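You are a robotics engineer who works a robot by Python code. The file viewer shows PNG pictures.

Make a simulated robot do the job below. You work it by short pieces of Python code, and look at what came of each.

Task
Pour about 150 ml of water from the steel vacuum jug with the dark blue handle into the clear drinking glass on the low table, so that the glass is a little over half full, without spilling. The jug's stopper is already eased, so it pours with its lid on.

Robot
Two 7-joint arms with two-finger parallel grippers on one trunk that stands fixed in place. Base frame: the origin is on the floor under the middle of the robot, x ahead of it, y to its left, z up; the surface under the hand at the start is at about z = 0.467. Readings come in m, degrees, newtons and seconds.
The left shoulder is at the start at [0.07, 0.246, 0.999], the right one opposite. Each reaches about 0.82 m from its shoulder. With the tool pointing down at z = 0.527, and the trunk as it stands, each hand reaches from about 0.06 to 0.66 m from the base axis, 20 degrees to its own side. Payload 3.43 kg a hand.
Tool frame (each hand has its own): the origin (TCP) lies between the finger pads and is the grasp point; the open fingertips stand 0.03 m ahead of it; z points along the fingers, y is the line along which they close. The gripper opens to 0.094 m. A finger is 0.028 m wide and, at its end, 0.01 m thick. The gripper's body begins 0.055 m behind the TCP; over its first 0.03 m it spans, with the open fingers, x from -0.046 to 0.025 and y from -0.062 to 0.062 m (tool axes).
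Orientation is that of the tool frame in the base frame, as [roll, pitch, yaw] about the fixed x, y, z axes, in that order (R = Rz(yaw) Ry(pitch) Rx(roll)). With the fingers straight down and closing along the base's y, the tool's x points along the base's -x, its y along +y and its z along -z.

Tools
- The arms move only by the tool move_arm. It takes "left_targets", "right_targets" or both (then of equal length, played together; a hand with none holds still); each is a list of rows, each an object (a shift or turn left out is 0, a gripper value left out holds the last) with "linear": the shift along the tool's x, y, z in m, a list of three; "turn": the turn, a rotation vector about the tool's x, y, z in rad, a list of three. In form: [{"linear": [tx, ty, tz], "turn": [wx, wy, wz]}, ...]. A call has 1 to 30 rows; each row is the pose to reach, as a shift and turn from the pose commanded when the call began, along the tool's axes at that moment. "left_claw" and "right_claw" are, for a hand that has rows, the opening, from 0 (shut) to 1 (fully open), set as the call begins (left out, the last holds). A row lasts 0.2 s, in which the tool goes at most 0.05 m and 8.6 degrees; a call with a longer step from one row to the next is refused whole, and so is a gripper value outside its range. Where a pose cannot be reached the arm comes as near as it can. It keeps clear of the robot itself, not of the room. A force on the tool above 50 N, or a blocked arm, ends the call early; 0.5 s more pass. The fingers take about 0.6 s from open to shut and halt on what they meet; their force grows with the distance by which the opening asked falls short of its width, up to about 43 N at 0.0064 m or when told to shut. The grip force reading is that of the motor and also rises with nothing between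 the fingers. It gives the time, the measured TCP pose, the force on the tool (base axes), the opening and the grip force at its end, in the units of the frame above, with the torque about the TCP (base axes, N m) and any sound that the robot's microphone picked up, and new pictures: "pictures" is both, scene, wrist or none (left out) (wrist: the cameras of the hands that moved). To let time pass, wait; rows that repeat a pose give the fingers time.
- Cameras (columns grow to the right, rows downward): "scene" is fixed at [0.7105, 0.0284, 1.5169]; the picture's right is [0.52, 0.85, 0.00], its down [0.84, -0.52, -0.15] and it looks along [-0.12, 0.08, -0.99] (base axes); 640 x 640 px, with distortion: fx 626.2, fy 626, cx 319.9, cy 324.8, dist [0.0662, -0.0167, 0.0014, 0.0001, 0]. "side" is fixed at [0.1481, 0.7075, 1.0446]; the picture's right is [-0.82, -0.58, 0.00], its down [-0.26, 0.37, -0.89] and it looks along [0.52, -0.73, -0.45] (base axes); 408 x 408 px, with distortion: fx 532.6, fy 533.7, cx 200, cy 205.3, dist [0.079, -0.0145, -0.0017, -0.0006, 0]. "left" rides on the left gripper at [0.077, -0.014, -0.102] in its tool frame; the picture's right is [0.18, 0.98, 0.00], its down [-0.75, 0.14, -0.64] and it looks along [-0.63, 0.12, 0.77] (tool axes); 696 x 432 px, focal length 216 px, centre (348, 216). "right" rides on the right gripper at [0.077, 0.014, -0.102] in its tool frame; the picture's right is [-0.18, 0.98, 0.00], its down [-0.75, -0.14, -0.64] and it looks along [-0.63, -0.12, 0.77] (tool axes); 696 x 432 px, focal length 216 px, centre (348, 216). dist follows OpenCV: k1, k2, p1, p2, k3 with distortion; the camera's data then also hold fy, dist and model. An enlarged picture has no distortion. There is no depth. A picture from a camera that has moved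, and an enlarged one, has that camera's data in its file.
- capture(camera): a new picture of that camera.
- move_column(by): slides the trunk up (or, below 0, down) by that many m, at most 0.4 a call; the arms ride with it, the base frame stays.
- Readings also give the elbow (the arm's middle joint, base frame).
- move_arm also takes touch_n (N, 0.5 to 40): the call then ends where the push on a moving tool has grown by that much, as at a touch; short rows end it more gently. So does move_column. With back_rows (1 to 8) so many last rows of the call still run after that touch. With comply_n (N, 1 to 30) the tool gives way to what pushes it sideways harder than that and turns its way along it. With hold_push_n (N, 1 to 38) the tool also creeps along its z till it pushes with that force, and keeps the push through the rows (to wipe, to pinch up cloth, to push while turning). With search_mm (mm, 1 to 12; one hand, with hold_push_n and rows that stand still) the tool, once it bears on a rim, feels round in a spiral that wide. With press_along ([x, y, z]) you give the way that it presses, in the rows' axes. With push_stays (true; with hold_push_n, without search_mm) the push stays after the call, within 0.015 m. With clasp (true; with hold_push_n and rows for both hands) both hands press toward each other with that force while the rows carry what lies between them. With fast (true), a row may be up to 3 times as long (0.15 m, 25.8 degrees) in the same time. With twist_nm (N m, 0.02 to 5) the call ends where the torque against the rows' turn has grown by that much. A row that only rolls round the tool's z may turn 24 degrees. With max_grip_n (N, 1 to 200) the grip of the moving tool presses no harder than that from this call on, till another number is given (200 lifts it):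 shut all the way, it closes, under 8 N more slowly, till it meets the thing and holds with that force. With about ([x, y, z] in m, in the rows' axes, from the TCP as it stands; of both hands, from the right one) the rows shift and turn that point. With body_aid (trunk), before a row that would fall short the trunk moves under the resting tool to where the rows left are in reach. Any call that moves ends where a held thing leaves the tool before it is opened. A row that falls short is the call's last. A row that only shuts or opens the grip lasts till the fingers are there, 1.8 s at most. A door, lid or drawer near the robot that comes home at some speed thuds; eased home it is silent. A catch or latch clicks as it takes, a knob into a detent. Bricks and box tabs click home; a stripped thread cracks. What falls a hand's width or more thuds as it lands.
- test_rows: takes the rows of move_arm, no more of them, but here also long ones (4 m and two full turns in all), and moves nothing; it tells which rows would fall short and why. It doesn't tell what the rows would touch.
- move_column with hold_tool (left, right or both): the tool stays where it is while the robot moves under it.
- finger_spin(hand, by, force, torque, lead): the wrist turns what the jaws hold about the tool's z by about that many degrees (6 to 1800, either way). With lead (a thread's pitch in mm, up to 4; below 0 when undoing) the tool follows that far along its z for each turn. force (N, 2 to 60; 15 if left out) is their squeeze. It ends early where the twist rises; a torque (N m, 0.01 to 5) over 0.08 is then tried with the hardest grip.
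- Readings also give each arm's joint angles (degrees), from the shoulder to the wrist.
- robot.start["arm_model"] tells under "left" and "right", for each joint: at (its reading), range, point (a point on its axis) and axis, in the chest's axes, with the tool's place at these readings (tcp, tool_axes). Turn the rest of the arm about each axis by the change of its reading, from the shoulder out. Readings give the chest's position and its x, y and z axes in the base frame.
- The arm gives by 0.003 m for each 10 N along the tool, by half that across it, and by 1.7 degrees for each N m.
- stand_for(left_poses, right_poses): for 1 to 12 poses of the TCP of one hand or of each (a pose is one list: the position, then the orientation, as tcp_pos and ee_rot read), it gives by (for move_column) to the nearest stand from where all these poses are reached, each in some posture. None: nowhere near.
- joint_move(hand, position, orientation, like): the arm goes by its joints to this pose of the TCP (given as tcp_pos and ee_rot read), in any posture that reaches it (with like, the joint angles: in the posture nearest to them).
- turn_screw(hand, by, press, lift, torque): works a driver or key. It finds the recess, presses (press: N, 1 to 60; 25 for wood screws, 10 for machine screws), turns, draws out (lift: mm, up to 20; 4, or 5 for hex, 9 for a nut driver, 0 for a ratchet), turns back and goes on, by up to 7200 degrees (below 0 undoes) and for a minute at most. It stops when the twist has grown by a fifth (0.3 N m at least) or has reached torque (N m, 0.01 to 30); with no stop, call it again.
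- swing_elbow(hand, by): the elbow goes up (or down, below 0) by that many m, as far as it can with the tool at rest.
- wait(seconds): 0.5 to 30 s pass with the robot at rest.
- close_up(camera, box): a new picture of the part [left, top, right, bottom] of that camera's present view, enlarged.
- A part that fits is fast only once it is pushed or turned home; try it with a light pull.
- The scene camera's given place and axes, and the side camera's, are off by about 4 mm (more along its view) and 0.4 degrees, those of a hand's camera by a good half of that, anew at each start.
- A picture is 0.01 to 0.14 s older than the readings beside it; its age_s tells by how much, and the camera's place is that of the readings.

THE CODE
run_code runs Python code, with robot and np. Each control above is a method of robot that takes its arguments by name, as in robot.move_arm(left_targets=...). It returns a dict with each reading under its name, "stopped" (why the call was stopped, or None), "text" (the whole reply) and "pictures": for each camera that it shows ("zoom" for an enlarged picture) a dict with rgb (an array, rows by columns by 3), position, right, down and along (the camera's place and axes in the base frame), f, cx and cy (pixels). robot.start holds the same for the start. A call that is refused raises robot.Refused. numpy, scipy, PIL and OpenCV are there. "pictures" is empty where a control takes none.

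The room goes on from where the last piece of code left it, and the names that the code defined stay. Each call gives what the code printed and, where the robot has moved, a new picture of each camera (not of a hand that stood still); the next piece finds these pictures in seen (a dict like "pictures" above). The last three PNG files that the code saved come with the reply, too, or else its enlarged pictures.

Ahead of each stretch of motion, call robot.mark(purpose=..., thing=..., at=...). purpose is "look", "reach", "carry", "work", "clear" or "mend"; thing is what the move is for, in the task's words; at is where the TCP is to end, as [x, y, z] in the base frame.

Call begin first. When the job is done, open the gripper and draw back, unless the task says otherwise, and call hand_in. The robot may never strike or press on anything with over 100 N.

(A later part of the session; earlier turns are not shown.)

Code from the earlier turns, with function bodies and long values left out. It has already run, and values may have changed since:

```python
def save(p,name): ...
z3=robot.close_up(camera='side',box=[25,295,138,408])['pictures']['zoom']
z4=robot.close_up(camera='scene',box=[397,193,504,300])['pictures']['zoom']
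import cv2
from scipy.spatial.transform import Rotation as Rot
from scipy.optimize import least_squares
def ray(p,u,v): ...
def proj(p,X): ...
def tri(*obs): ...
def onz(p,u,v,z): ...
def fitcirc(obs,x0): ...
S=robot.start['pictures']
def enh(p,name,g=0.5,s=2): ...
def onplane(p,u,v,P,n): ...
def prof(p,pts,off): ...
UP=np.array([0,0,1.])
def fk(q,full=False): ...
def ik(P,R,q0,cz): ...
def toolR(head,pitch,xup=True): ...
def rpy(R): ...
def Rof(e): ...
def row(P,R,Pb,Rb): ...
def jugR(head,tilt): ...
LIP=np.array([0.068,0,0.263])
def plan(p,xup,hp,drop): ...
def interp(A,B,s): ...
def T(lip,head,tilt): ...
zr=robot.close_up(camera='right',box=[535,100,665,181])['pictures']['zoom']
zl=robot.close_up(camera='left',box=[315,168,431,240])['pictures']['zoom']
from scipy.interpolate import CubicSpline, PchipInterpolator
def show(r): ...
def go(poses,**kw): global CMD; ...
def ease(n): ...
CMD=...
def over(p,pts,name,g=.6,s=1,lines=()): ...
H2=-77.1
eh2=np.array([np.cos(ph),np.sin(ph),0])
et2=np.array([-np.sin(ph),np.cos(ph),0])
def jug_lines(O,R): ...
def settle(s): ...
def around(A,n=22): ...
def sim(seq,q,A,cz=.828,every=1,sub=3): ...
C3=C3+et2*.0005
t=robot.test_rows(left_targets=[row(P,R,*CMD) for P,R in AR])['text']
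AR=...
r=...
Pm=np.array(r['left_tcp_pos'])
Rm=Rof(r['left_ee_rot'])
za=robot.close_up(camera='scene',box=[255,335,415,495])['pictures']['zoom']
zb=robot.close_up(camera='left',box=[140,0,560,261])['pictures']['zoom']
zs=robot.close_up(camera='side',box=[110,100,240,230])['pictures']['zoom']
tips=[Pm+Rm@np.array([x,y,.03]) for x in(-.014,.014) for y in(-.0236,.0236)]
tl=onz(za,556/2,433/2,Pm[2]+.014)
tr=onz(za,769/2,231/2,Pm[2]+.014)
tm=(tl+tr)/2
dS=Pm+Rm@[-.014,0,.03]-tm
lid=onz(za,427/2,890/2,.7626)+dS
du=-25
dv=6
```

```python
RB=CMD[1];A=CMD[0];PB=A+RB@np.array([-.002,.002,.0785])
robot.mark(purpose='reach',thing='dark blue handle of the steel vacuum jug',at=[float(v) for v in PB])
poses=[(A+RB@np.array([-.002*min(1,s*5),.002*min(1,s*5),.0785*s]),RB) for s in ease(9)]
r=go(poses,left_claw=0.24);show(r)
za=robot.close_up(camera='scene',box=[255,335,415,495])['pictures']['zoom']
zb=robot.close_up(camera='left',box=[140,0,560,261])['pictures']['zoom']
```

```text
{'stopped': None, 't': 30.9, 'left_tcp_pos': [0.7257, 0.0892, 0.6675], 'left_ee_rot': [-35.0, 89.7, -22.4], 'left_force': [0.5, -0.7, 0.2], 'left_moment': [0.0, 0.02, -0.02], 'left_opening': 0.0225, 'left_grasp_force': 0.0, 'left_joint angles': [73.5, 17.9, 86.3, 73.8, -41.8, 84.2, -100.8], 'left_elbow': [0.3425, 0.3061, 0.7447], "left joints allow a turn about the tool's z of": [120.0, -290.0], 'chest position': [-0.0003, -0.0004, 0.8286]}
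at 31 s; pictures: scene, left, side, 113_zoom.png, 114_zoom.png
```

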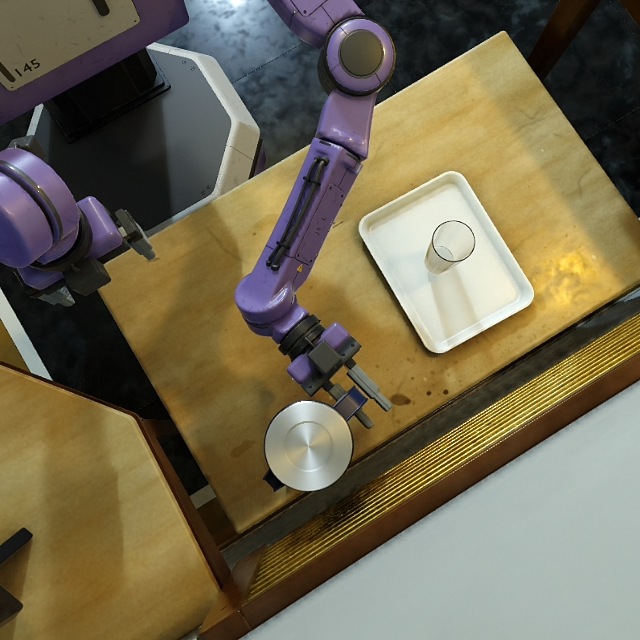

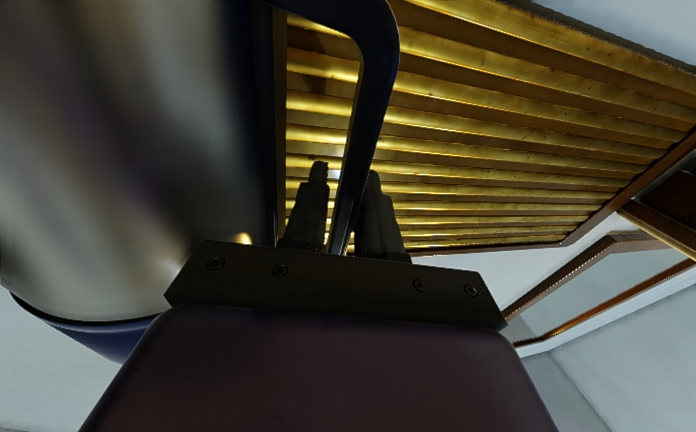

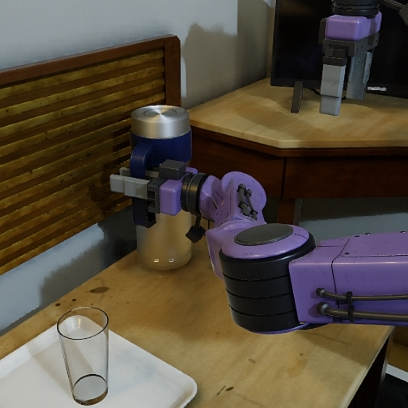

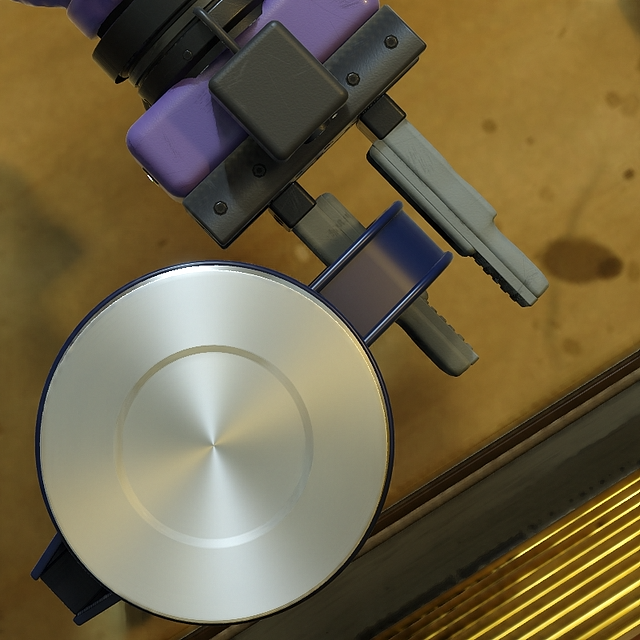

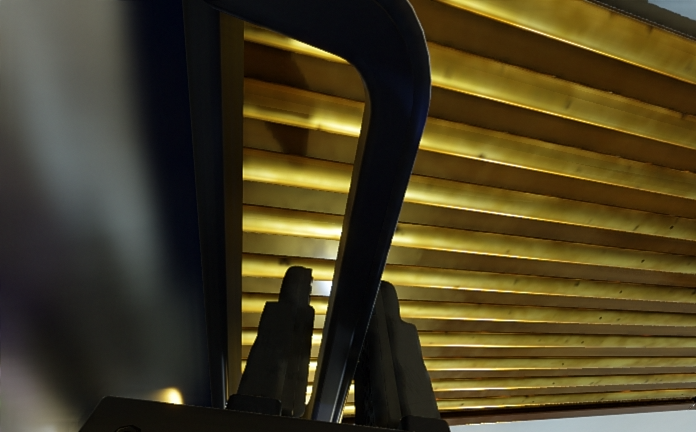

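```python
r=go([CMD]*2,left_claw=0.0);show(r);r_grip=r
Lg=robot.capture(camera='left')['pictures']['left']
zbg=robot.close_up(camera='left',box=[140,0,560,261])['pictures']['zoom']
OJ=np.array([lid[0],lid[1],.467]);RJ0=jugR(H2,0)
Rg=RJ0.T@RB;Pg=RJ0.T@(PB-OJ);print(Pg)
FEj=np.array([.048,0,0]);FE=OJ+RJ0@FEj
def TF(fe,head,tilt):
    Rj=jugR(head,tilt);return np.asarray(fe)+Rj@(Pg-FEj),Rj@Rg
poses=[TF(FE+UP*.022*s*s,H2,6*s) for s in ease(8)]
if r['left_grasp_force']>35:
    robot.mark(purpose='carry',thing='steel vacuum jug with the dark blue handle',at=[float(v) for v in poses[-1][0]])
    r=go(poses+[poses[-1]]*2,left_claw=0.0);show(r);print(CMD[0])
    za=robot.close_up(camera='scene',box=[215,345,405,535])['pictures']['zoom']
    zb=robot.close_up(camera='left',box=[140,0,560,261])['pictures']['zoom']
    zs=robot.close_up(camera='side',box=[70,85,260,275])['pictures']['zoom']
    enh({'rgb':np.hstack([zbg['rgb'],zb['rgb']])},'b.png',.6,1);enh(za,'a.png',.7,1);enh(zs,'c.png',.6,2)
```

```text
{'stopped': None, 't': 31.8, 'left_tcp_pos': [0.726, 0.0877, 0.667], 'left_ee_rot': [-13.7, 89.9, -1.1], 'left_force': [0.9, -2.2, 1.3], 'left_mean force': [0.91, -1.79, 0.52], 'left_moment': [-0.01, 0.0, 0.06], 'left_opening': 0.0126, 'left_grasp_force': 42.5, 'left_joint angles': [73.5, 17.7, 86.3, 73.7, -41.8, 84.3, -101.0], 'left_elbow': [0.3435, 0.3069, 0.7465], "left joints allow a turn about the tool's z of": [120.0, -290.0], 'chest position': [-0.0002, -0.0007, 0.8286]}
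[-0.0902  0.013   0.201 ]
{'stopped': None, 't': 34.7, 'left_tcp_pos': [0.7299, 0.0663, 0.7023], 'left_ee_rot': [90.6, 83.9, 103.4], 'left_force': [0.5, -0.2, -13.5], 'left_mean force': [-0.14, 0.19, -13.17], 'left_moment': [1.03, 0.06, 0.02], 'left_opening': 0.0127, 'left_grasp_force': 43.0, 'left_joint angles': [77.1, 14.9, 87.1, 73.0, -38.3, 86.0, -111.2], 'left_elbow': [0.351, 0.2906, 0.764], "left joints allow a turn about the tool's z of": [110.0, -300.0], 'chest position': [0.0032, -0.0, 0.8297]}
[0.7302 0.0679 0.7033]
at 35 s; pictures: scene, left, side, b.png, a.png, c.png
```

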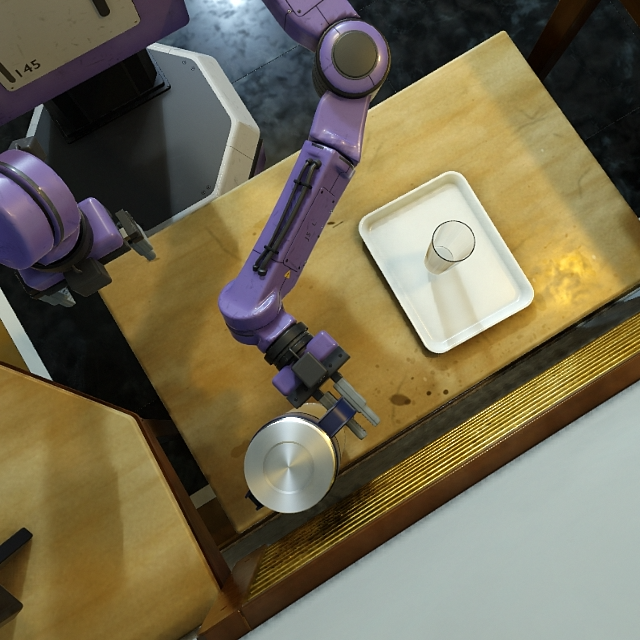

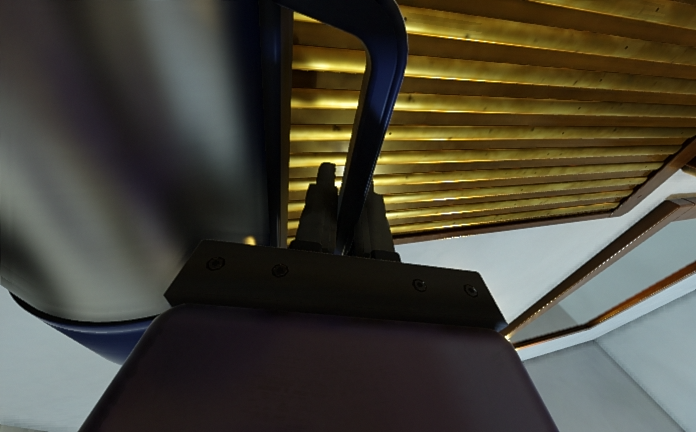

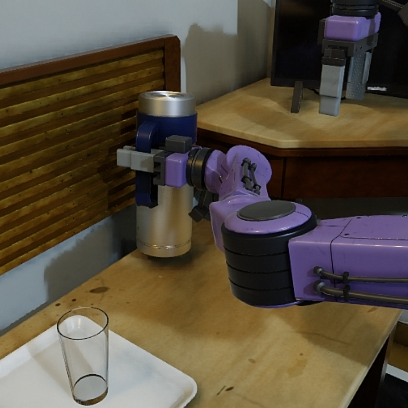

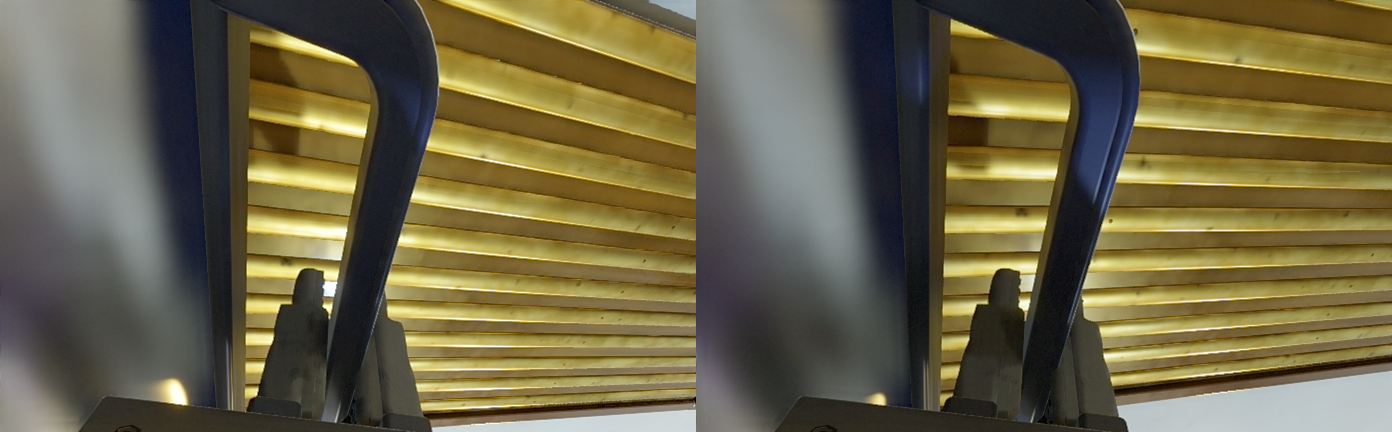

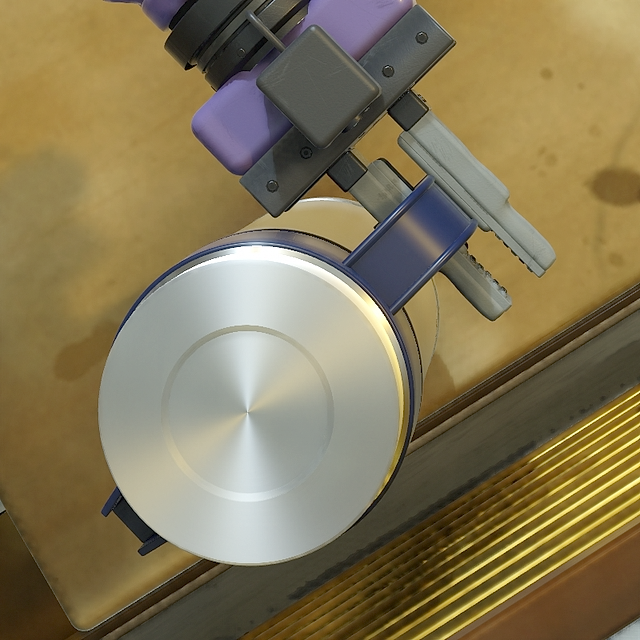

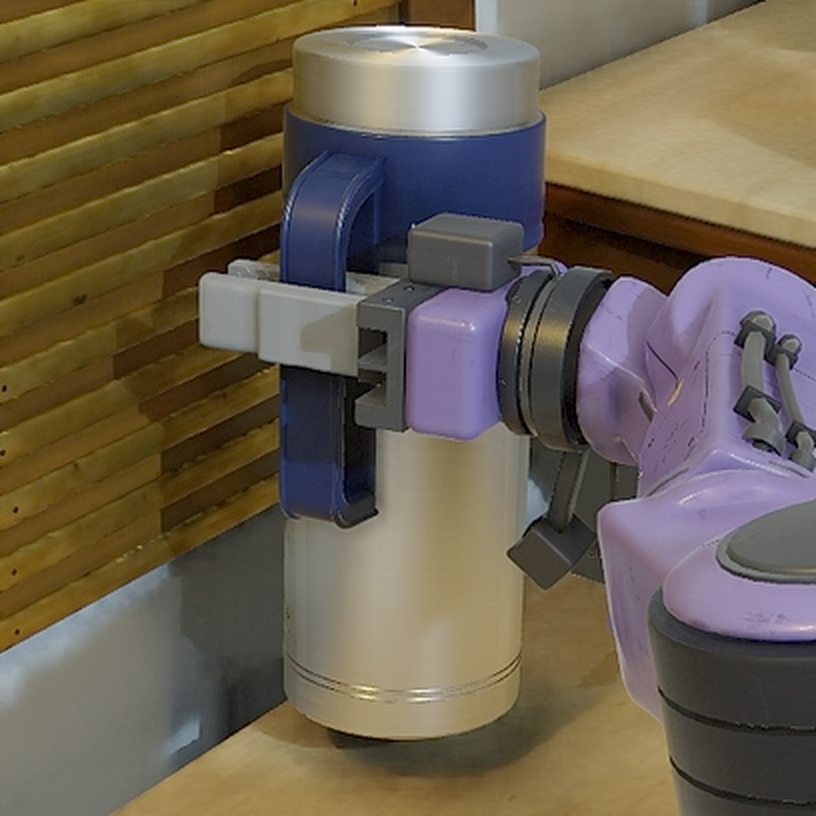

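```python
rl=r;W0=13.17
G=np.array([0.5935,0.3405,0.5915])
lip0=CMD[0]+jugR(H2,6)@(LIP-Pg);print(lip0)
def carry(hd,n=28):
    f=np.array([np.cos(np.radians(hd)),np.sin(np.radians(hd)),0]);e=G-f*.008;e[2]=.685
    K=np.array([np.r_[lip0,H2,6],np.r_[.738,.07,.772,H2+(hd-H2)*.1,20],np.r_[.70,.255,.745,H2+(hd-H2)*.5,34],np.r_[.65,.325,.715,H2+(hd-H2)*.85,42],np.r_[e,hd,48]])
    d=np.r_[0,np.cumsum(np.linalg.norm(np.diff(K[:,:3],axis=0),axis=1))];sp=CubicSpline(d/d[-1],K,bc_type='natural')
    return [sp(s) for s in ease(n)]
gl=np.array([G+[rr*np.cos(a),rr*np.sin(a),-h] for rr,h in((.033,0),(.031,.03),(.029,.06)) for a in np.linspace(0,6.28,36)])
def clear(k):
    Rj=jugR(k[3],k[4]);O=k[:3]-Rj@LIP;L=(gl-O)@Rj
    dj=np.hypot(np.maximum(np.hypot(L[:,0],L[:,1])-.0555,0),np.maximum(np.abs(L[:,2]-.148)-.148,0)).min()
    P,R=T(k[:3],k[3],k[4]);cam=P+R@[.08,-.014,-.11]
    return round(dj,3),round(np.linalg.norm(gl-cam,axis=1).min()-.03,3),round((O+Rj@[.052,0,0])[2],3)
def segd(a,b,c,d):
    s=np.linspace(0,1,60)[:,None];return np.linalg.norm((a+(b-a)*s)[:,None]-(c+(d-c)*s)[None],axis=2).min()
for hd in (-80,-90,-100,-115,-130):
    ks=carry(hd);W=[T(k[:3],k[3],k[4]) for k in ks]
    f=np.array([np.cos(np.radians(hd)),np.sin(np.radians(hd)),0])
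    W2=[T(G-f*.012+UP*h,hd,t) for h,t in((.035,65),(.025,80),(.025,98))]
    print(hd,np.min([clear(k) for k in ks[6:]],0),robot.test_rows(left_targets=[row(P,R,*CMD) for P,R in W[1::2]+W2])['text'])
    q=sim(W,np.array(rl['left_joint angles']),CMD,every=7,sub=1);q=sim(W2[:2],q,W[-1],sub=5)
    pts=fk(q,True)[2]+UP*.828;cs=np.array(S['side']['position'])
    print('   view',[[round(segd(cs,np.r_[G[:2],z],a,b),3) for a,b in((pts[3],pts[5]),(pts[5],W2[1][0]))] for z in(.53,.6)])
    sim(W2[2:],q,W2[1],sub=5)
```

```text
[ 0.7541 -0.0947  0.7485]
-80 [0.005 0.079 0.509] every row is in reach
   [0.722 0.147 0.737] [  81.   30.   87.   86.  -34.   83. -118.] 0.0 elb [0.33 0.37 0.79] wr [0.54 0.1  0.74] 0.497
   [0.703 0.329 0.782] [  86.   59.   87.   99.  -24.   61. -126.] 0.0 elb [0.24 0.48 0.82] wr [0.52 0.29 0.78] 0.452
   [0.638 0.481 0.776] [  86.   84.   86.  104.  -24.   36. -126.] 0.0 elb [0.13 0.53 0.82] wr [0.45 0.45 0.78] 0.434
   [0.579 0.5   0.761] [  84.   96.   84.  113.  -32.   34. -124.] 0.0 elb [0.07 0.54 0.83] wr [0.39 0.47 0.76] 0.396
   [0.583 0.476 0.744] [  82.   93.   83.  114.  -36.   40. -141.] 0.0 elb [0.08 0.54 0.82] wr [0.4  0.44 0.74] 0.39
   [0.589 0.442 0.762] [  83.   90.   85.  118.  -30.   45. -166.] 0.0 elb [0.1  0.54 0.82] wr [0.4  0.41 0.76] 0.375
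   view [[np.float64(0.083), np.float64(0.074)], [np.float64(0.07), np.float64(0.042)]]
   [0.597 0.393 0.782] [ 154.   69.   10.  121.  -29.   59. -172.] 0.0 elb [0.14 0.52 0.91] wr [0.41 0.36 0.78] 0.362
-90 [0.013 0.079 0.509] every row is in reach
   [0.723 0.147 0.737] [  81.   30.   87.   86.  -34.   82. -118.] 0.0 elb [0.33 0.37 0.78] wr [0.54 0.11 0.74] 0.497
   [0.71  0.329 0.781] [  86.   59.   88.   97.  -23.   57. -124.] 0.0 elb [0.24 0.48 0.81] wr [0.52 0.3  0.78] 0.458
   [0.662 0.481 0.776] [  83.   81.   89.   95.  -30.   21. -113.] 0.0 elb [0.14 0.53 0.82] wr [0.47 0.47 0.78] 0.465
   [0.607 0.5   0.761] [ 80.  92.  89. 103. -49.  18. -99.] 0.0 elb [0.09 0.54 0.82] wr [0.42 0.5  0.76] 0.435
   [0.607 0.476 0.744] [  78.   91.   88.  106.  -48.   24. -121.] 0.0 elb [0.1  0.54 0.82] wr [0.42 0.48 0.74] 0.424
   [0.607 0.441 0.762] [  79.   90.   90.  111.  -35.   28. -151.] 0.0 elb [0.1  0.54 0.82] wr [0.42 0.44 0.76] 0.403
   view [[np.float64(0.052), np.float64(0.053)], [np.float64(0.035), np.float64(0.026)]]
   [0.607 0.392 0.782] [ 150.   81.   19.  117.  -30.   38. -172.] 0.0 elb [0.12 0.53 0.86] wr [0.42 0.39 0.78] 0.379
-100 [0.022 0.079 0.509] every row is in reach
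   [0.724 0.146 0.737] [  81.   30.   87.   86.  -34.   81. -118.] 0.0 elb [0.33 0.37 0.78] wr [0.54 0.11 0.74] 0.498
   [0.717 0.329 0.781] [  86.   59.   88.   96.  -22.   52. -123.] 0.0 elb [0.24 0.48 0.81] wr [0.53 0.3  0.78] 0.465
   [0.686 0.478 0.776] [ 61.  76. 116.  86. -44.   4. -96.] 0.0 elb [0.16 0.52 0.79] wr [0.5  0.5  0.78] 0.498
   [0.634 0.496 0.761] [  28.   83.  147.   91.   32.   -8. -172.] 0.0043 elb [0.11 0.53 0.8 ] wr [0.45 0.53 0.76] 0.479
   [0.63  0.471 0.744] [  28.   82.  147.   94.   11.   -4. -172.] 0.0162 elb [0.12 0.53 0.79] wr [0.45 0.51 0.76] 0.47
   [0.624 0.437 0.762] [  31.   86.  140.  103.  -58.   11. -123.] 0.0 elb [0.11 0.53 0.81] wr [0.44 0.47 0.76] 0.435
   view [[np.float64(0.026), np.float64(0.038)], [np.float64(0.004), np.float64(0.004)]]
   [0.615 0.389 0.782] [  56.   87.  117.  112.  -29.   18. -172.] 0.0001 elb [0.11 0.53 0.82] wr [0.43 0.42 0.78] 0.402
-115 [0.033 0.079 0.509] every row is in reach
   [0.726 0.146 0.736] [  81.   30.   88.   86.  -33.   80. -117.] 0.0 elb [0.33 0.37 0.78] wr [0.54 0.11 0.74] 0.498
   [0.727 0.329 0.781] [  85.   58.   88.   93.  -21.   45. -120.] 0.0 elb [0.25 0.48 0.81] wr [0.54 0.31 0.78] 0.475
   [0.719 0.467 0.776] [  58.   64.  127.   69.  -19.  -21. -116.] 0.0 elb [0.2  0.5  0.77] wr [0.54 0.53 0.78] 0.548
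   [0.673 0.48  0.761] [  46.   70.  138.   73.   -8.  -33. -127.] 0.0 elb [0.17 0.51 0.76] wr [0.5  0.56 0.76] 0.537
   [0.662 0.457 0.744] [  36.   71.  145.   80.   -9.  -28. -148.] 0.0 elb [0.16 0.51 0.75] wr [0.49 0.54 0.74] 0.518
   [0.648 0.426 0.762] [  33.   75.  147.   89.   -9.  -20. -163.] 0.0 elb [0.14 0.52 0.76] wr [0.48 0.51 0.76] 0.486
   view [[np.float64(0.004), np.float64(0.068)], [np.float64(0.027), np.float64(0.054)]]
   [0.627 0.382 0.782] [  32.   80.  147.  101.  -20.  -10. -172.] 0.0035 elb [0.13 0.53 0.78] wr [0.46 0.46 0.79] 0.444
-130 [0.043 0.079 0.509] every row is in reach
   [0.727 0.146 0.736] [  81.   30.   88.   86.  -33.   79. -117.] 0.0 elb [0.33 0.37 0.78] wr [0.54 0.11 0.74] 0.499
   [0.737 0.328 0.781] [  85.   58.   89.   90.  -20.   39. -117.] 0.0 elb [0.25 0.48 0.81] wr [0.55 0.32 0.78] 0.485
   [0.75  0.451 0.777] [  69.   52.  123.   46.  -11.  -47. -115.] 0.0 elb [0.26 0.46 0.77] wr [0.59 0.55 0.78] 0.598
   [0.706 0.455 0.761] [  64.   56.  127.   47.   -4.  -62. -120.] 0.0 elb [0.24 0.47 0.76] wr [0.56 0.58 0.76] 0.596
   [0.69  0.436 0.744] [  56.   60.  131.   58.   -5.  -56. -140.] 0.0 elb [0.22 0.49 0.75] wr [0.54 0.56 0.74] 0.574
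   [0.668 0.409 0.762] [  50.   66.  135.   72.   -8.  -47. -154.] 0.0 elb [0.19 0.5  0.76] wr [0.52 0.53 0.76] 0.539
   view [[np.float64(0.013), np.float64(0.116)], [np.float64(0.038), np.float64(0.104)]]
   [0.636 0.371 0.782] [  42.   73.  141.   88.  -10.  -36. -172.] 0.0 elb [0.16 0.52 0.77] wr [0.49 0.49 0.78] 0.49
at 35 s; pictures: scene, side
```

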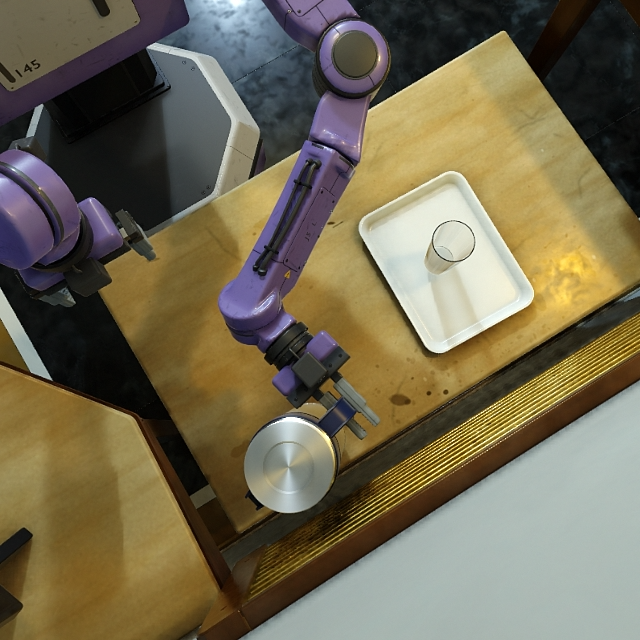

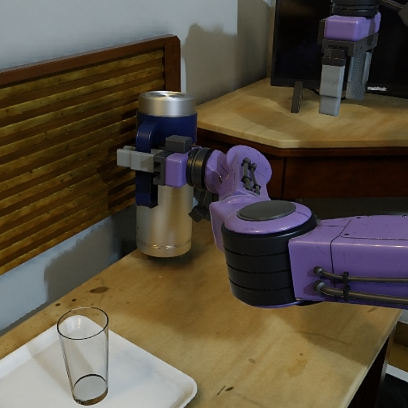

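```python
HD=-88.;fw=np.array([np.cos(np.radians(HD)),np.sin(np.radians(HD)),0]);sd=np.cross(UP,fw)
e=G-fw*.008;e[2]=.675
K=np.array([np.r_[lip0,H2,6],np.r_[.74,.07,.775,-78.5,20],np.r_[.718,.25,.757,-84,34],np.r_[.665,.335,.725,-87.5,44],np.r_[e,HD,52]])
d=np.r_[0,np.cumsum(np.linalg.norm(np.diff(K[:,:3],axis=0),axis=1))];spc=CubicSpline(d/d[-1],K,bc_type='natural')
ks=[spc(s) for s in ease(27)];cl=np.min([clear(k) for k in ks[6:]],0);print(cl)
W=[T(k[:3],k[3],k[4]) for k in ks];W+=[W[-1]]*3
t=robot.test_rows(left_targets=[row(P,R,*CMD) for P,R in W])['text'];print(t)
if t.startswith('every') and cl[0]>.022:
    robot.mark(purpose='carry',thing='steel vacuum jug with the dark blue handle',at=[float(v) for v in W[-1][0]])
    r=go(W,left_claw=0.0);show(r);print(CMD[0])
    za=robot.close_up(camera='scene',box=[390,110,590,310])['pictures']['zoom']
    zb=robot.close_up(camera='right',box=[526,85,696,191])['pictures']['zoom']
    zs=robot.close_up(camera='side',box=[0,228,180,408])['pictures']['zoom']
```

```text
[0.026 0.084 0.513]
every row is in reach
{'stopped': None, 't': 41.2, 'left_tcp_pos': [0.6023, 0.4953, 0.7605], 'left_ee_rot': [90.1, 38.3, 91.8], 'left_force': [-0.5, 1.0, -12.7], 'left_mean force': [-0.28, 0.06, -12.78], 'left_moment': [-0.21, -0.18, 0.03], 'left_opening': 0.0127, 'left_grasp_force': 43.2, 'left_joint angles': [83.8, 92.9, 85.0, 106.2, -43.3, 21.6, -110.8], 'left_elbow': [0.0829, 0.5371, 0.8273], "left joints allow a turn about the tool's z of": [60.0, -280.0], 'chest position': [0.0012, 0.0005, 0.8304]}
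[0.6011 0.4951 0.7615]
at 41 s; pictures: scene, left, side, 132_zoom.png, 133_zoom.png, 134_zoom.png
```

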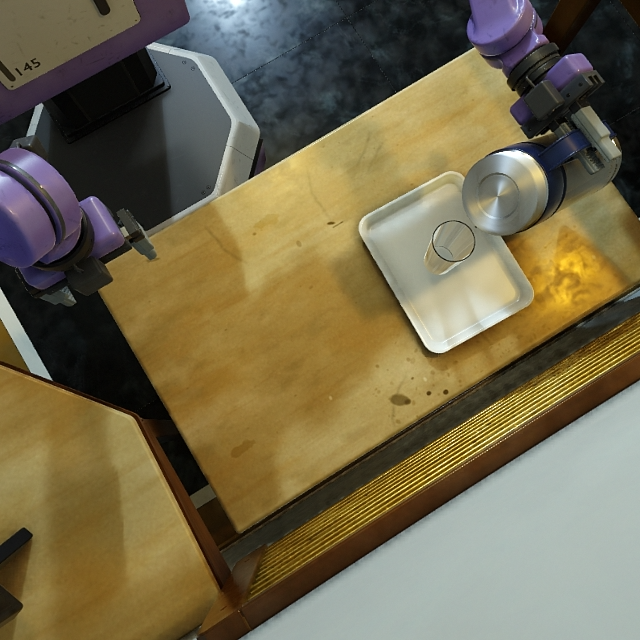

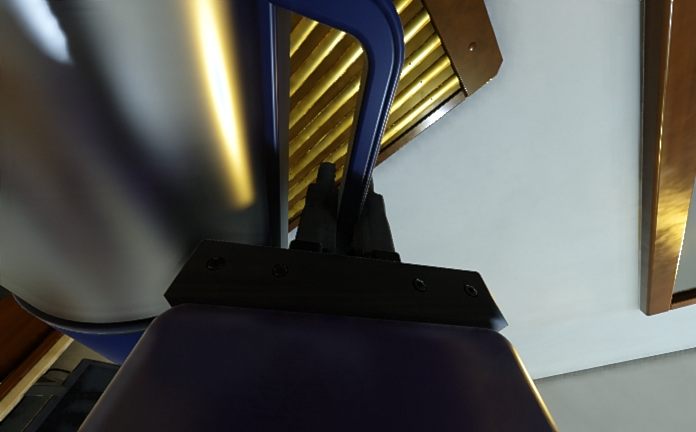

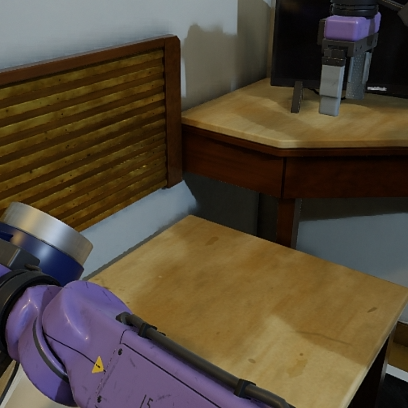

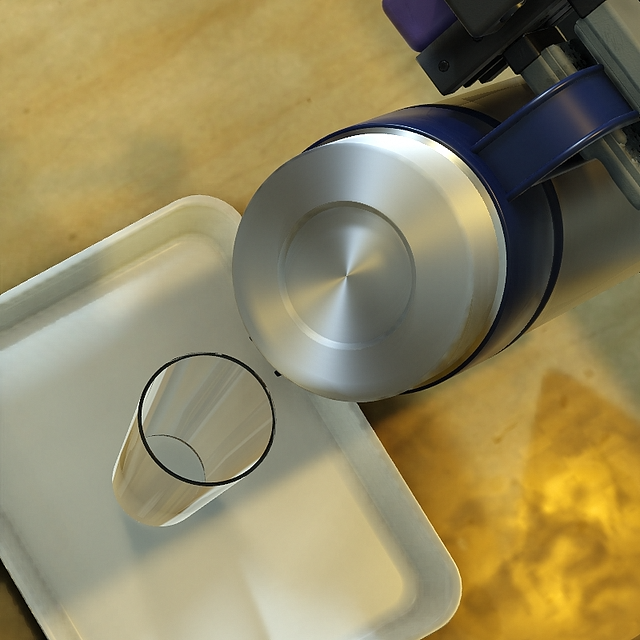

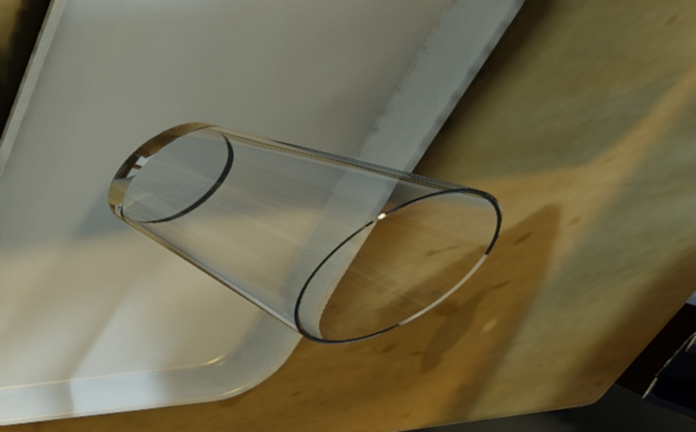

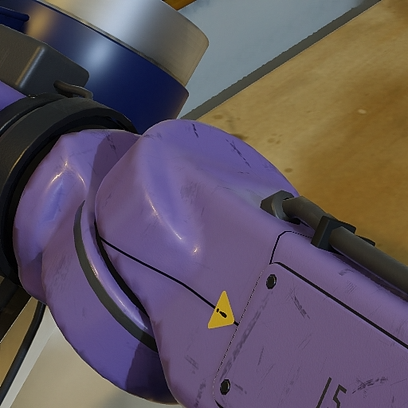

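```python
def jugpose(r):
    Pm=np.array(r['left_tcp_pos']);Rm=Rof(r['left_ee_rot']);Rj=Rm@Rg.T;return Pm-Rj@Pg,Rj
O,Rj=jugpose(r)
a=np.linspace(0,2*np.pi,49)
def ring(z,rr,c=None):
    c=G if c is None else c
    return np.stack([c[0]+rr*np.cos(a),c[1]+rr*np.sin(a),z+0*a],1)
zc=robot.close_up(camera='right',box=[580,130,696,202])['pictures']['zoom']
zd=robot.close_up(camera='scene',box=[420,165,527,272])['pictures']['zoom']
over(zc,[],'a.png',s=2,g=.5,lines=[jug_lines(O,Rj)[-1],ring(G[2],.033)]);over(zd,[O+Rj@[0,0,.2957]],'b.png',s=2,lines=[jug_lines(O,Rj)[-1],ring(G[2],.033)])
for s in((250,339),(277,374)):
    X,e=tri((za,*s),(zb,646,396));print(X,e,Rj.T@(X-O))
print('rim',tri((za,206,419),(zb,392,265)))
```

```text
[0.5891 0.338  0.6871] [0.007, 0.007] [ 0.0645 -0.0048  0.2786]
[0.6016 0.3481 0.6764] [0.0005, 0.0005] [0.0669 0.008  0.2643]
rim (array([0.5909, 0.3405, 0.5895]), [0.0003, 0.0003])
at 41 s; pictures: a.png, b.png
```

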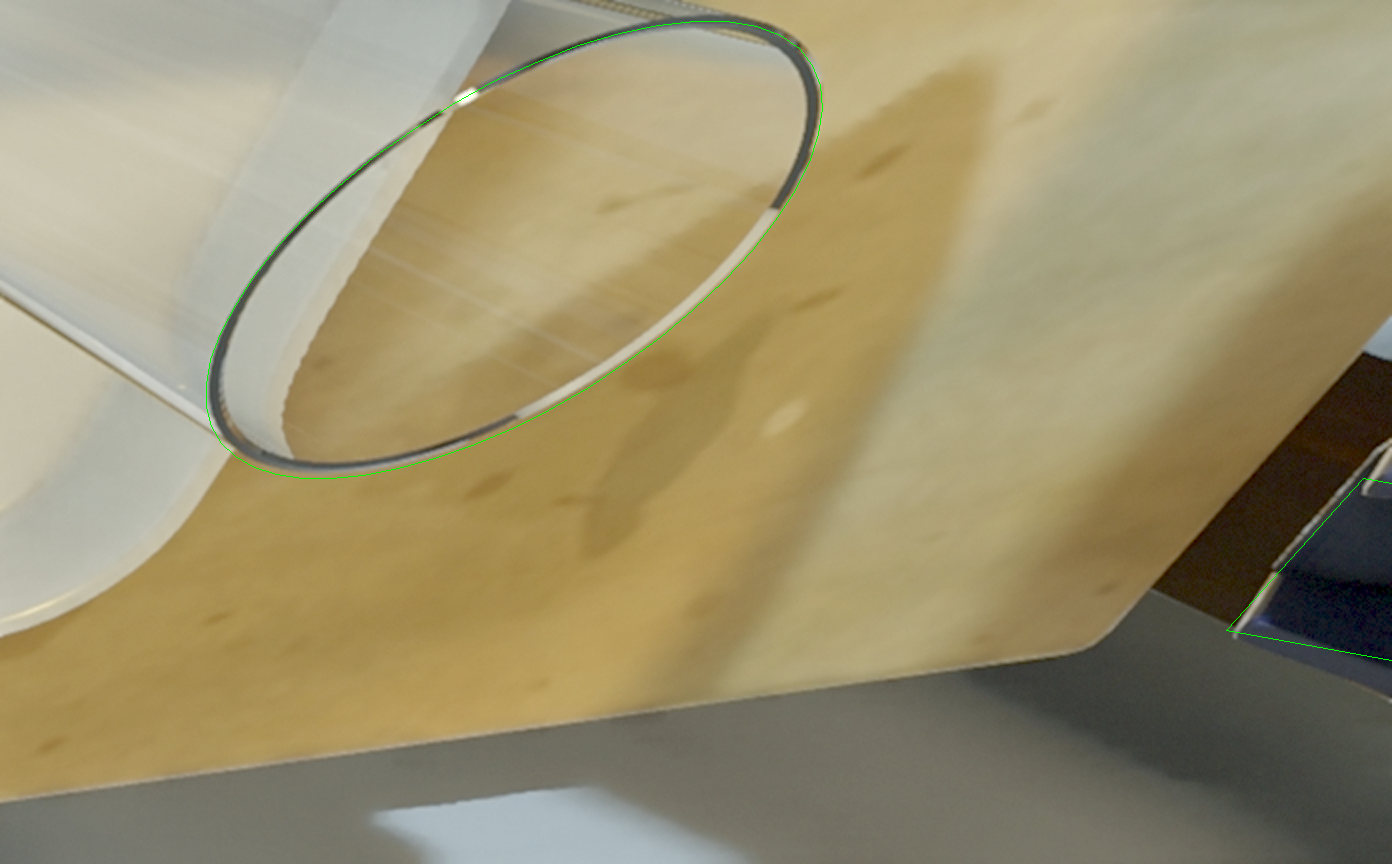

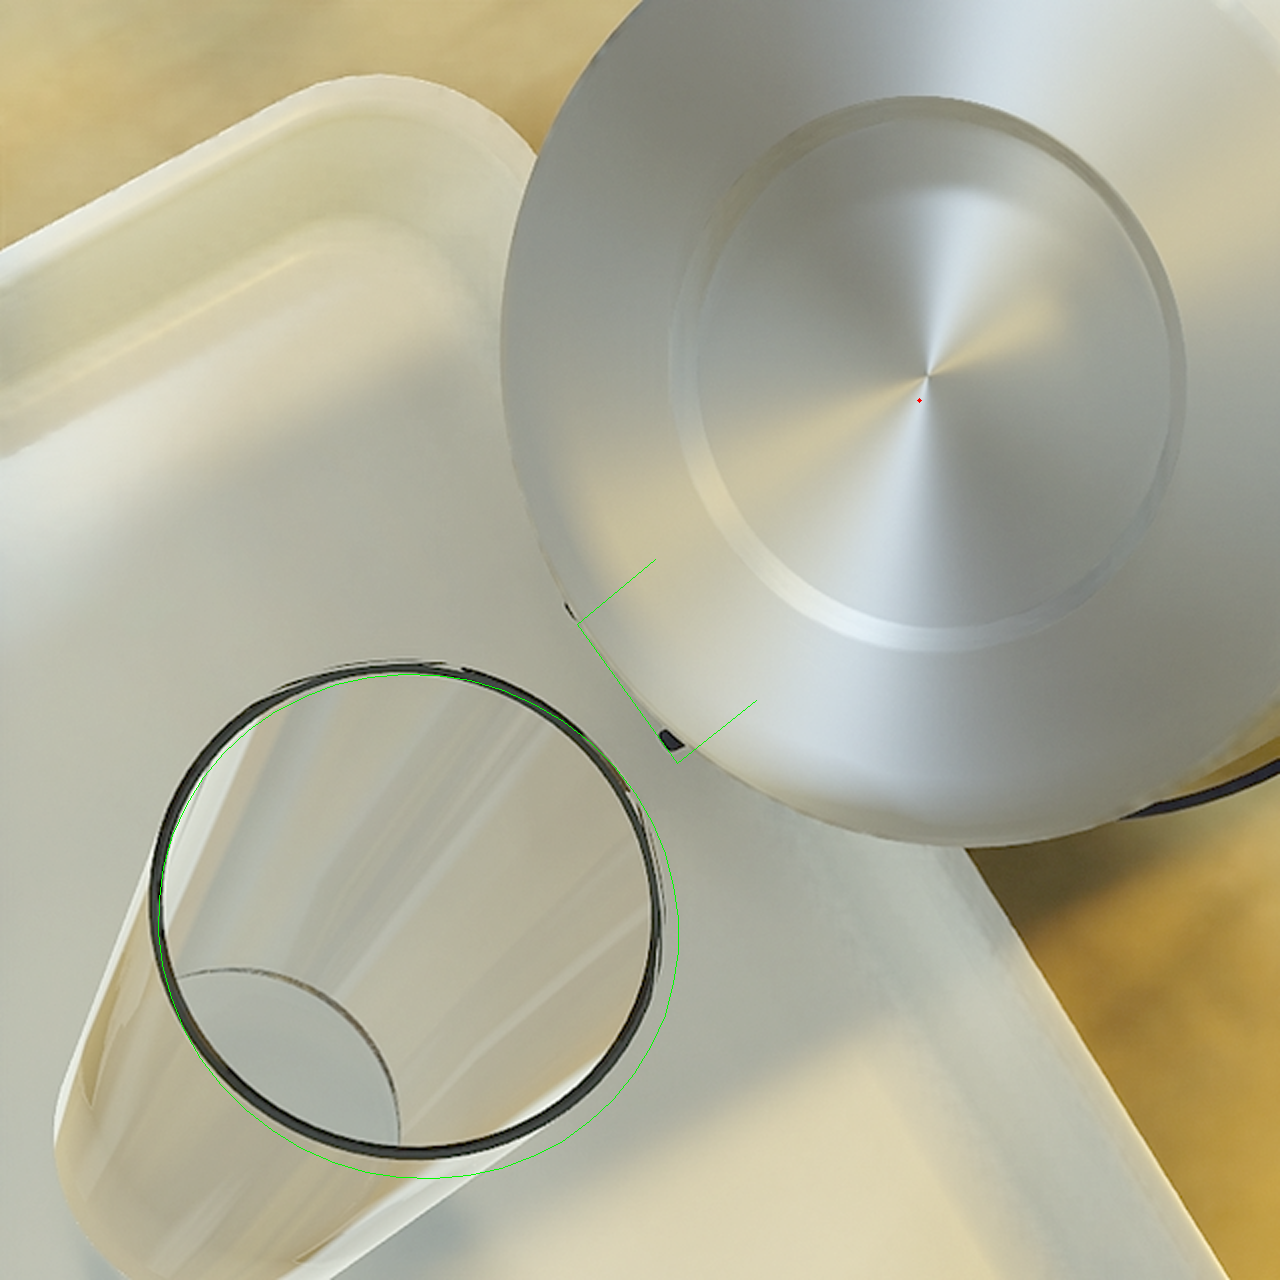

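```python
ST=np.array([.008,.675-G[2],52.])
def pp(st): return T(G-fw*st[0]+UP*st[1]+np.array([-.001,0,0]),HD,st[2])
def tilt(to,n,hold=0):
    global ST
    to=np.array(to,float);W=[pp(ST+(to-ST)*s) for s in (ease(n) if n>3 else np.arange(1,n+1)/n)];W+=[W[-1]]*hold
    robot.mark(purpose='work',thing='water from the steel vacuum jug into the clear drinking glass',at=[float(v) for v in W[-1][0]])
    r=go(W,left_claw=0.0);ST=to
    print(ST,{k[5:] if k[0]=='l' else k:r.get(k) for k in('t','stopped','left_ee_rot','left_force','left_mean force','left_moment','left_opening','left_grasp_force','left_joint angles')},[l for l in r['text'].split('\n') if 'sound' in l or 'hear' in l])
    return r
def look():
    global zR,zS
    zR=robot.close_up(camera='right',box=[536,100,696,199])['pictures']['zoom']
    zS=robot.close_up(camera='scene',box=[402,185,509,292])['pictures']['zoom']
r=tilt([.010,.032,59],9);look()
```

```text
[ 0.01   0.032 59.   ] {'t': 43.3, 'stopped': None, 'ee_rot': [90.2, 31.2, 91.9], 'force': [1.1, -0.1, -13.3], 'mean force': None, 'moment': [-0.39, -0.21, 0.01], 'opening': 0.0127, 'grasp_force': 43.1, 'joint angles': [81.9, 91.0, 81.6, 106.1, -52.2, 27.1, -112.5]} []
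at 43 s; pictures: scene, left, side, 139_zoom.png, 140_zoom.png
```

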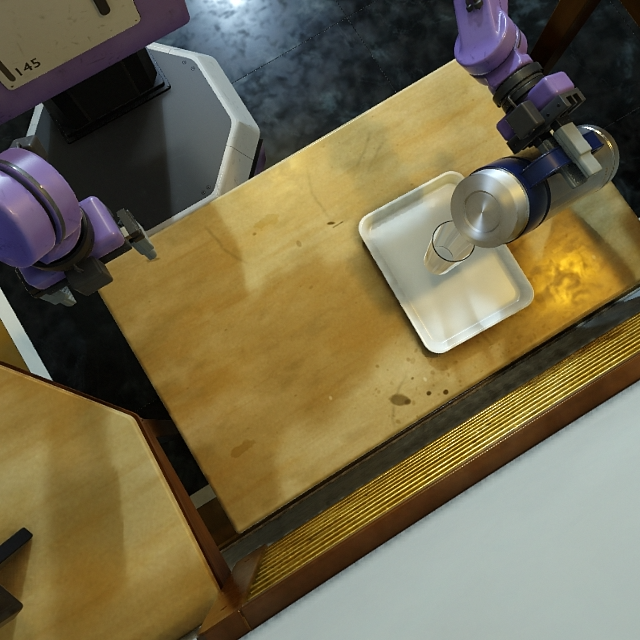

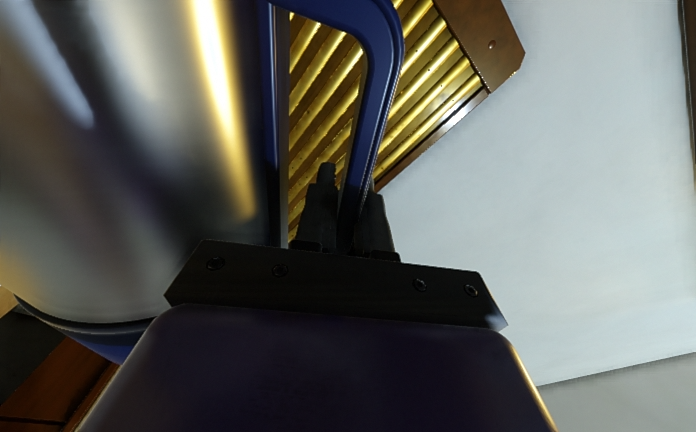

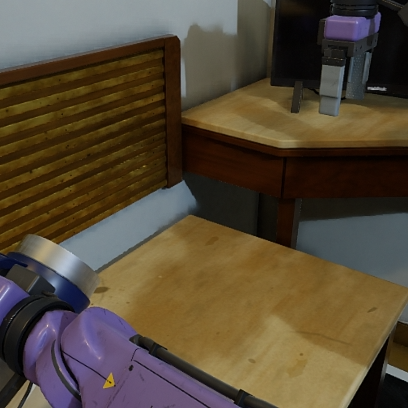

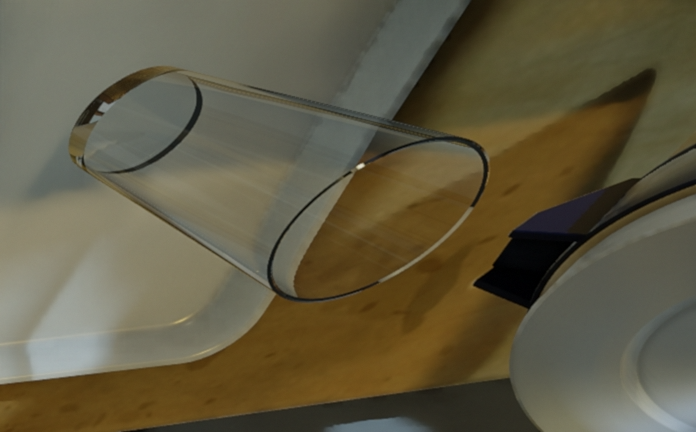

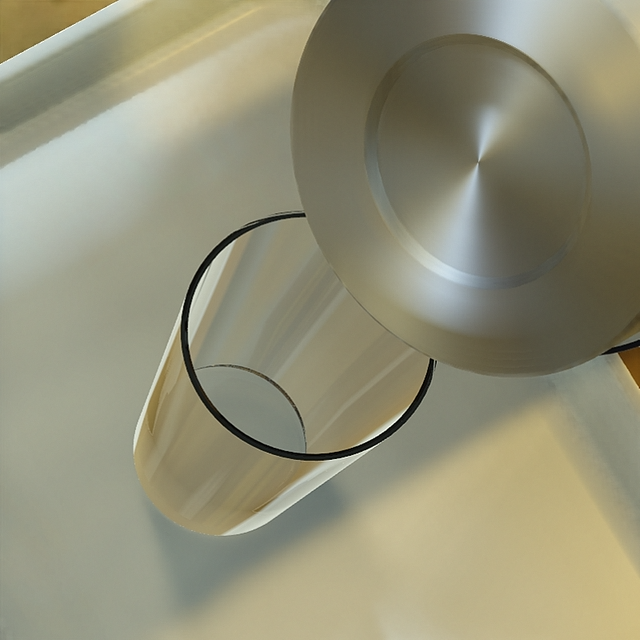

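```python
def circ1(p,pts,z):
    X=np.array([onz(p,u,v,z) for u,v in pts]);s=least_squares(lambda q:np.hypot(X[:,0]-q[0],X[:,1]-q[1])-q[2],[.59,.34,.03]);return s.x,np.abs(s.fun).max().round(4)
for z in(.4775,):
    print('floor',circ1(z3,[(175,342),(196,301),(240,286),(281,298),(297,335),(272,364),(225,377),(190,368)],z),circ1(zl,[(267,128),(326,77),(381,128),(322,182),(282,166),(365,166),(285,93),(365,92)],z),circ1(zr,[(253,125),(236,92),(228,167),(150,211),(108,185),(135,127),(190,93)],z))
print('rim outer',circ1(z4,[(211,283),(333,163),(467,295),(343,413),(248,199),(430,200),(430,378),(248,374)],.5915),'inner',circ1(z4,[(217.5,283),(333,170),(461,295),(343,406.5)],.5915),circ1(zr,[(332,332),(603,203),(560,166),(382,369),(443,201),(530,312)],.5915))
ZF,ZT,RF,RT=.4775,.5915,.0245,.0308
def rad(z): return RF+(RT-RF)*(z-ZF)/(ZT-ZF)
def vol(z): return 1e6*np.pi*(z-ZF)*(RF**2+RF*rad(z)+rad(z)**2)/3
zz=np.linspace(ZF,ZT,500);lev=lambda v:np.interp(v,vol(zz),zz)
print(vol(ZT),[round(lev(v),4) for v in(50,100,130,150,170)])
def mask(p):
    m=np.zeros(p['rgb'].shape[:2],np.uint8);cv2.fillConvexPoly(m,cv2.convexHull(proj(p,np.vstack([ring(.472,.026),ring(.592,.033)])).astype(np.int32)),1);return m>0
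def feat(p):
    g=np.log(np.asarray(p['rgb']).astype(np.float32).mean(2)+20);return cv2.GaussianBlur(g,(0,0),2)-cv2.GaussianBlur(g,(0,0),12)
def change(p,q):
    A,B=feat(p),feat(q);m=mask(p);M=np.eye(2,3,dtype=np.float32)
    try: _,M=cv2.findTransformECC(A,B,M,cv2.MOTION_TRANSLATION,(3,20,1e-3),m.astype(np.uint8),1)
    except Exception: pass
    B=cv2.warpAffine(B,M,A.shape[::-1],flags=cv2.INTER_LINEAR+cv2.WARP_INVERSE_MAP);d=np.abs(A-B)[m];return int((d>.08).sum()),float(d.max().round(3))
zR0=zR
r=tilt([.010,.027,61.5],3);look();print(change(zR0,zR))
```

```text
floor (array([0.596 , 0.3407, 0.0236]), np.float64(0.001)) (array([0.5939, 0.3322, 0.0254]), np.float64(0.0013)) (array([0.5908, 0.3355, 0.0236]), np.float64(0.0007))
rim outer (array([0.5909, 0.3406, 0.0327]), np.float64(0.0004)) inner (array([0.591 , 0.3405, 0.031 ]), np.float64(0.0)) (array([0.5911, 0.3354, 0.033 ]), np.float64(0.0007))
274.9918359414671 [np.float64(0.5026), np.float64(0.5252), np.float64(0.5379), np.float64(0.5459), np.float64(0.5538)]
[ 0.01   0.027 61.5  ] {'t': 44.4, 'stopped': None, 'ee_rot': [90.0, 28.8, 92.0], 'force': [-0.8, 0.0, -13.1], 'mean force': None, 'moment': [-0.47, -0.16, 0.0], 'opening': 0.0127, 'grasp_force': 43.7, 'joint angles': [81.9, 91.0, 81.5, 106.7, -51.4, 27.9, -116.2]} []
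(801, 0.16099999845027924)
at 44 s; pictures: scene, left, side, 143_zoom.png, 144_zoom.png
```

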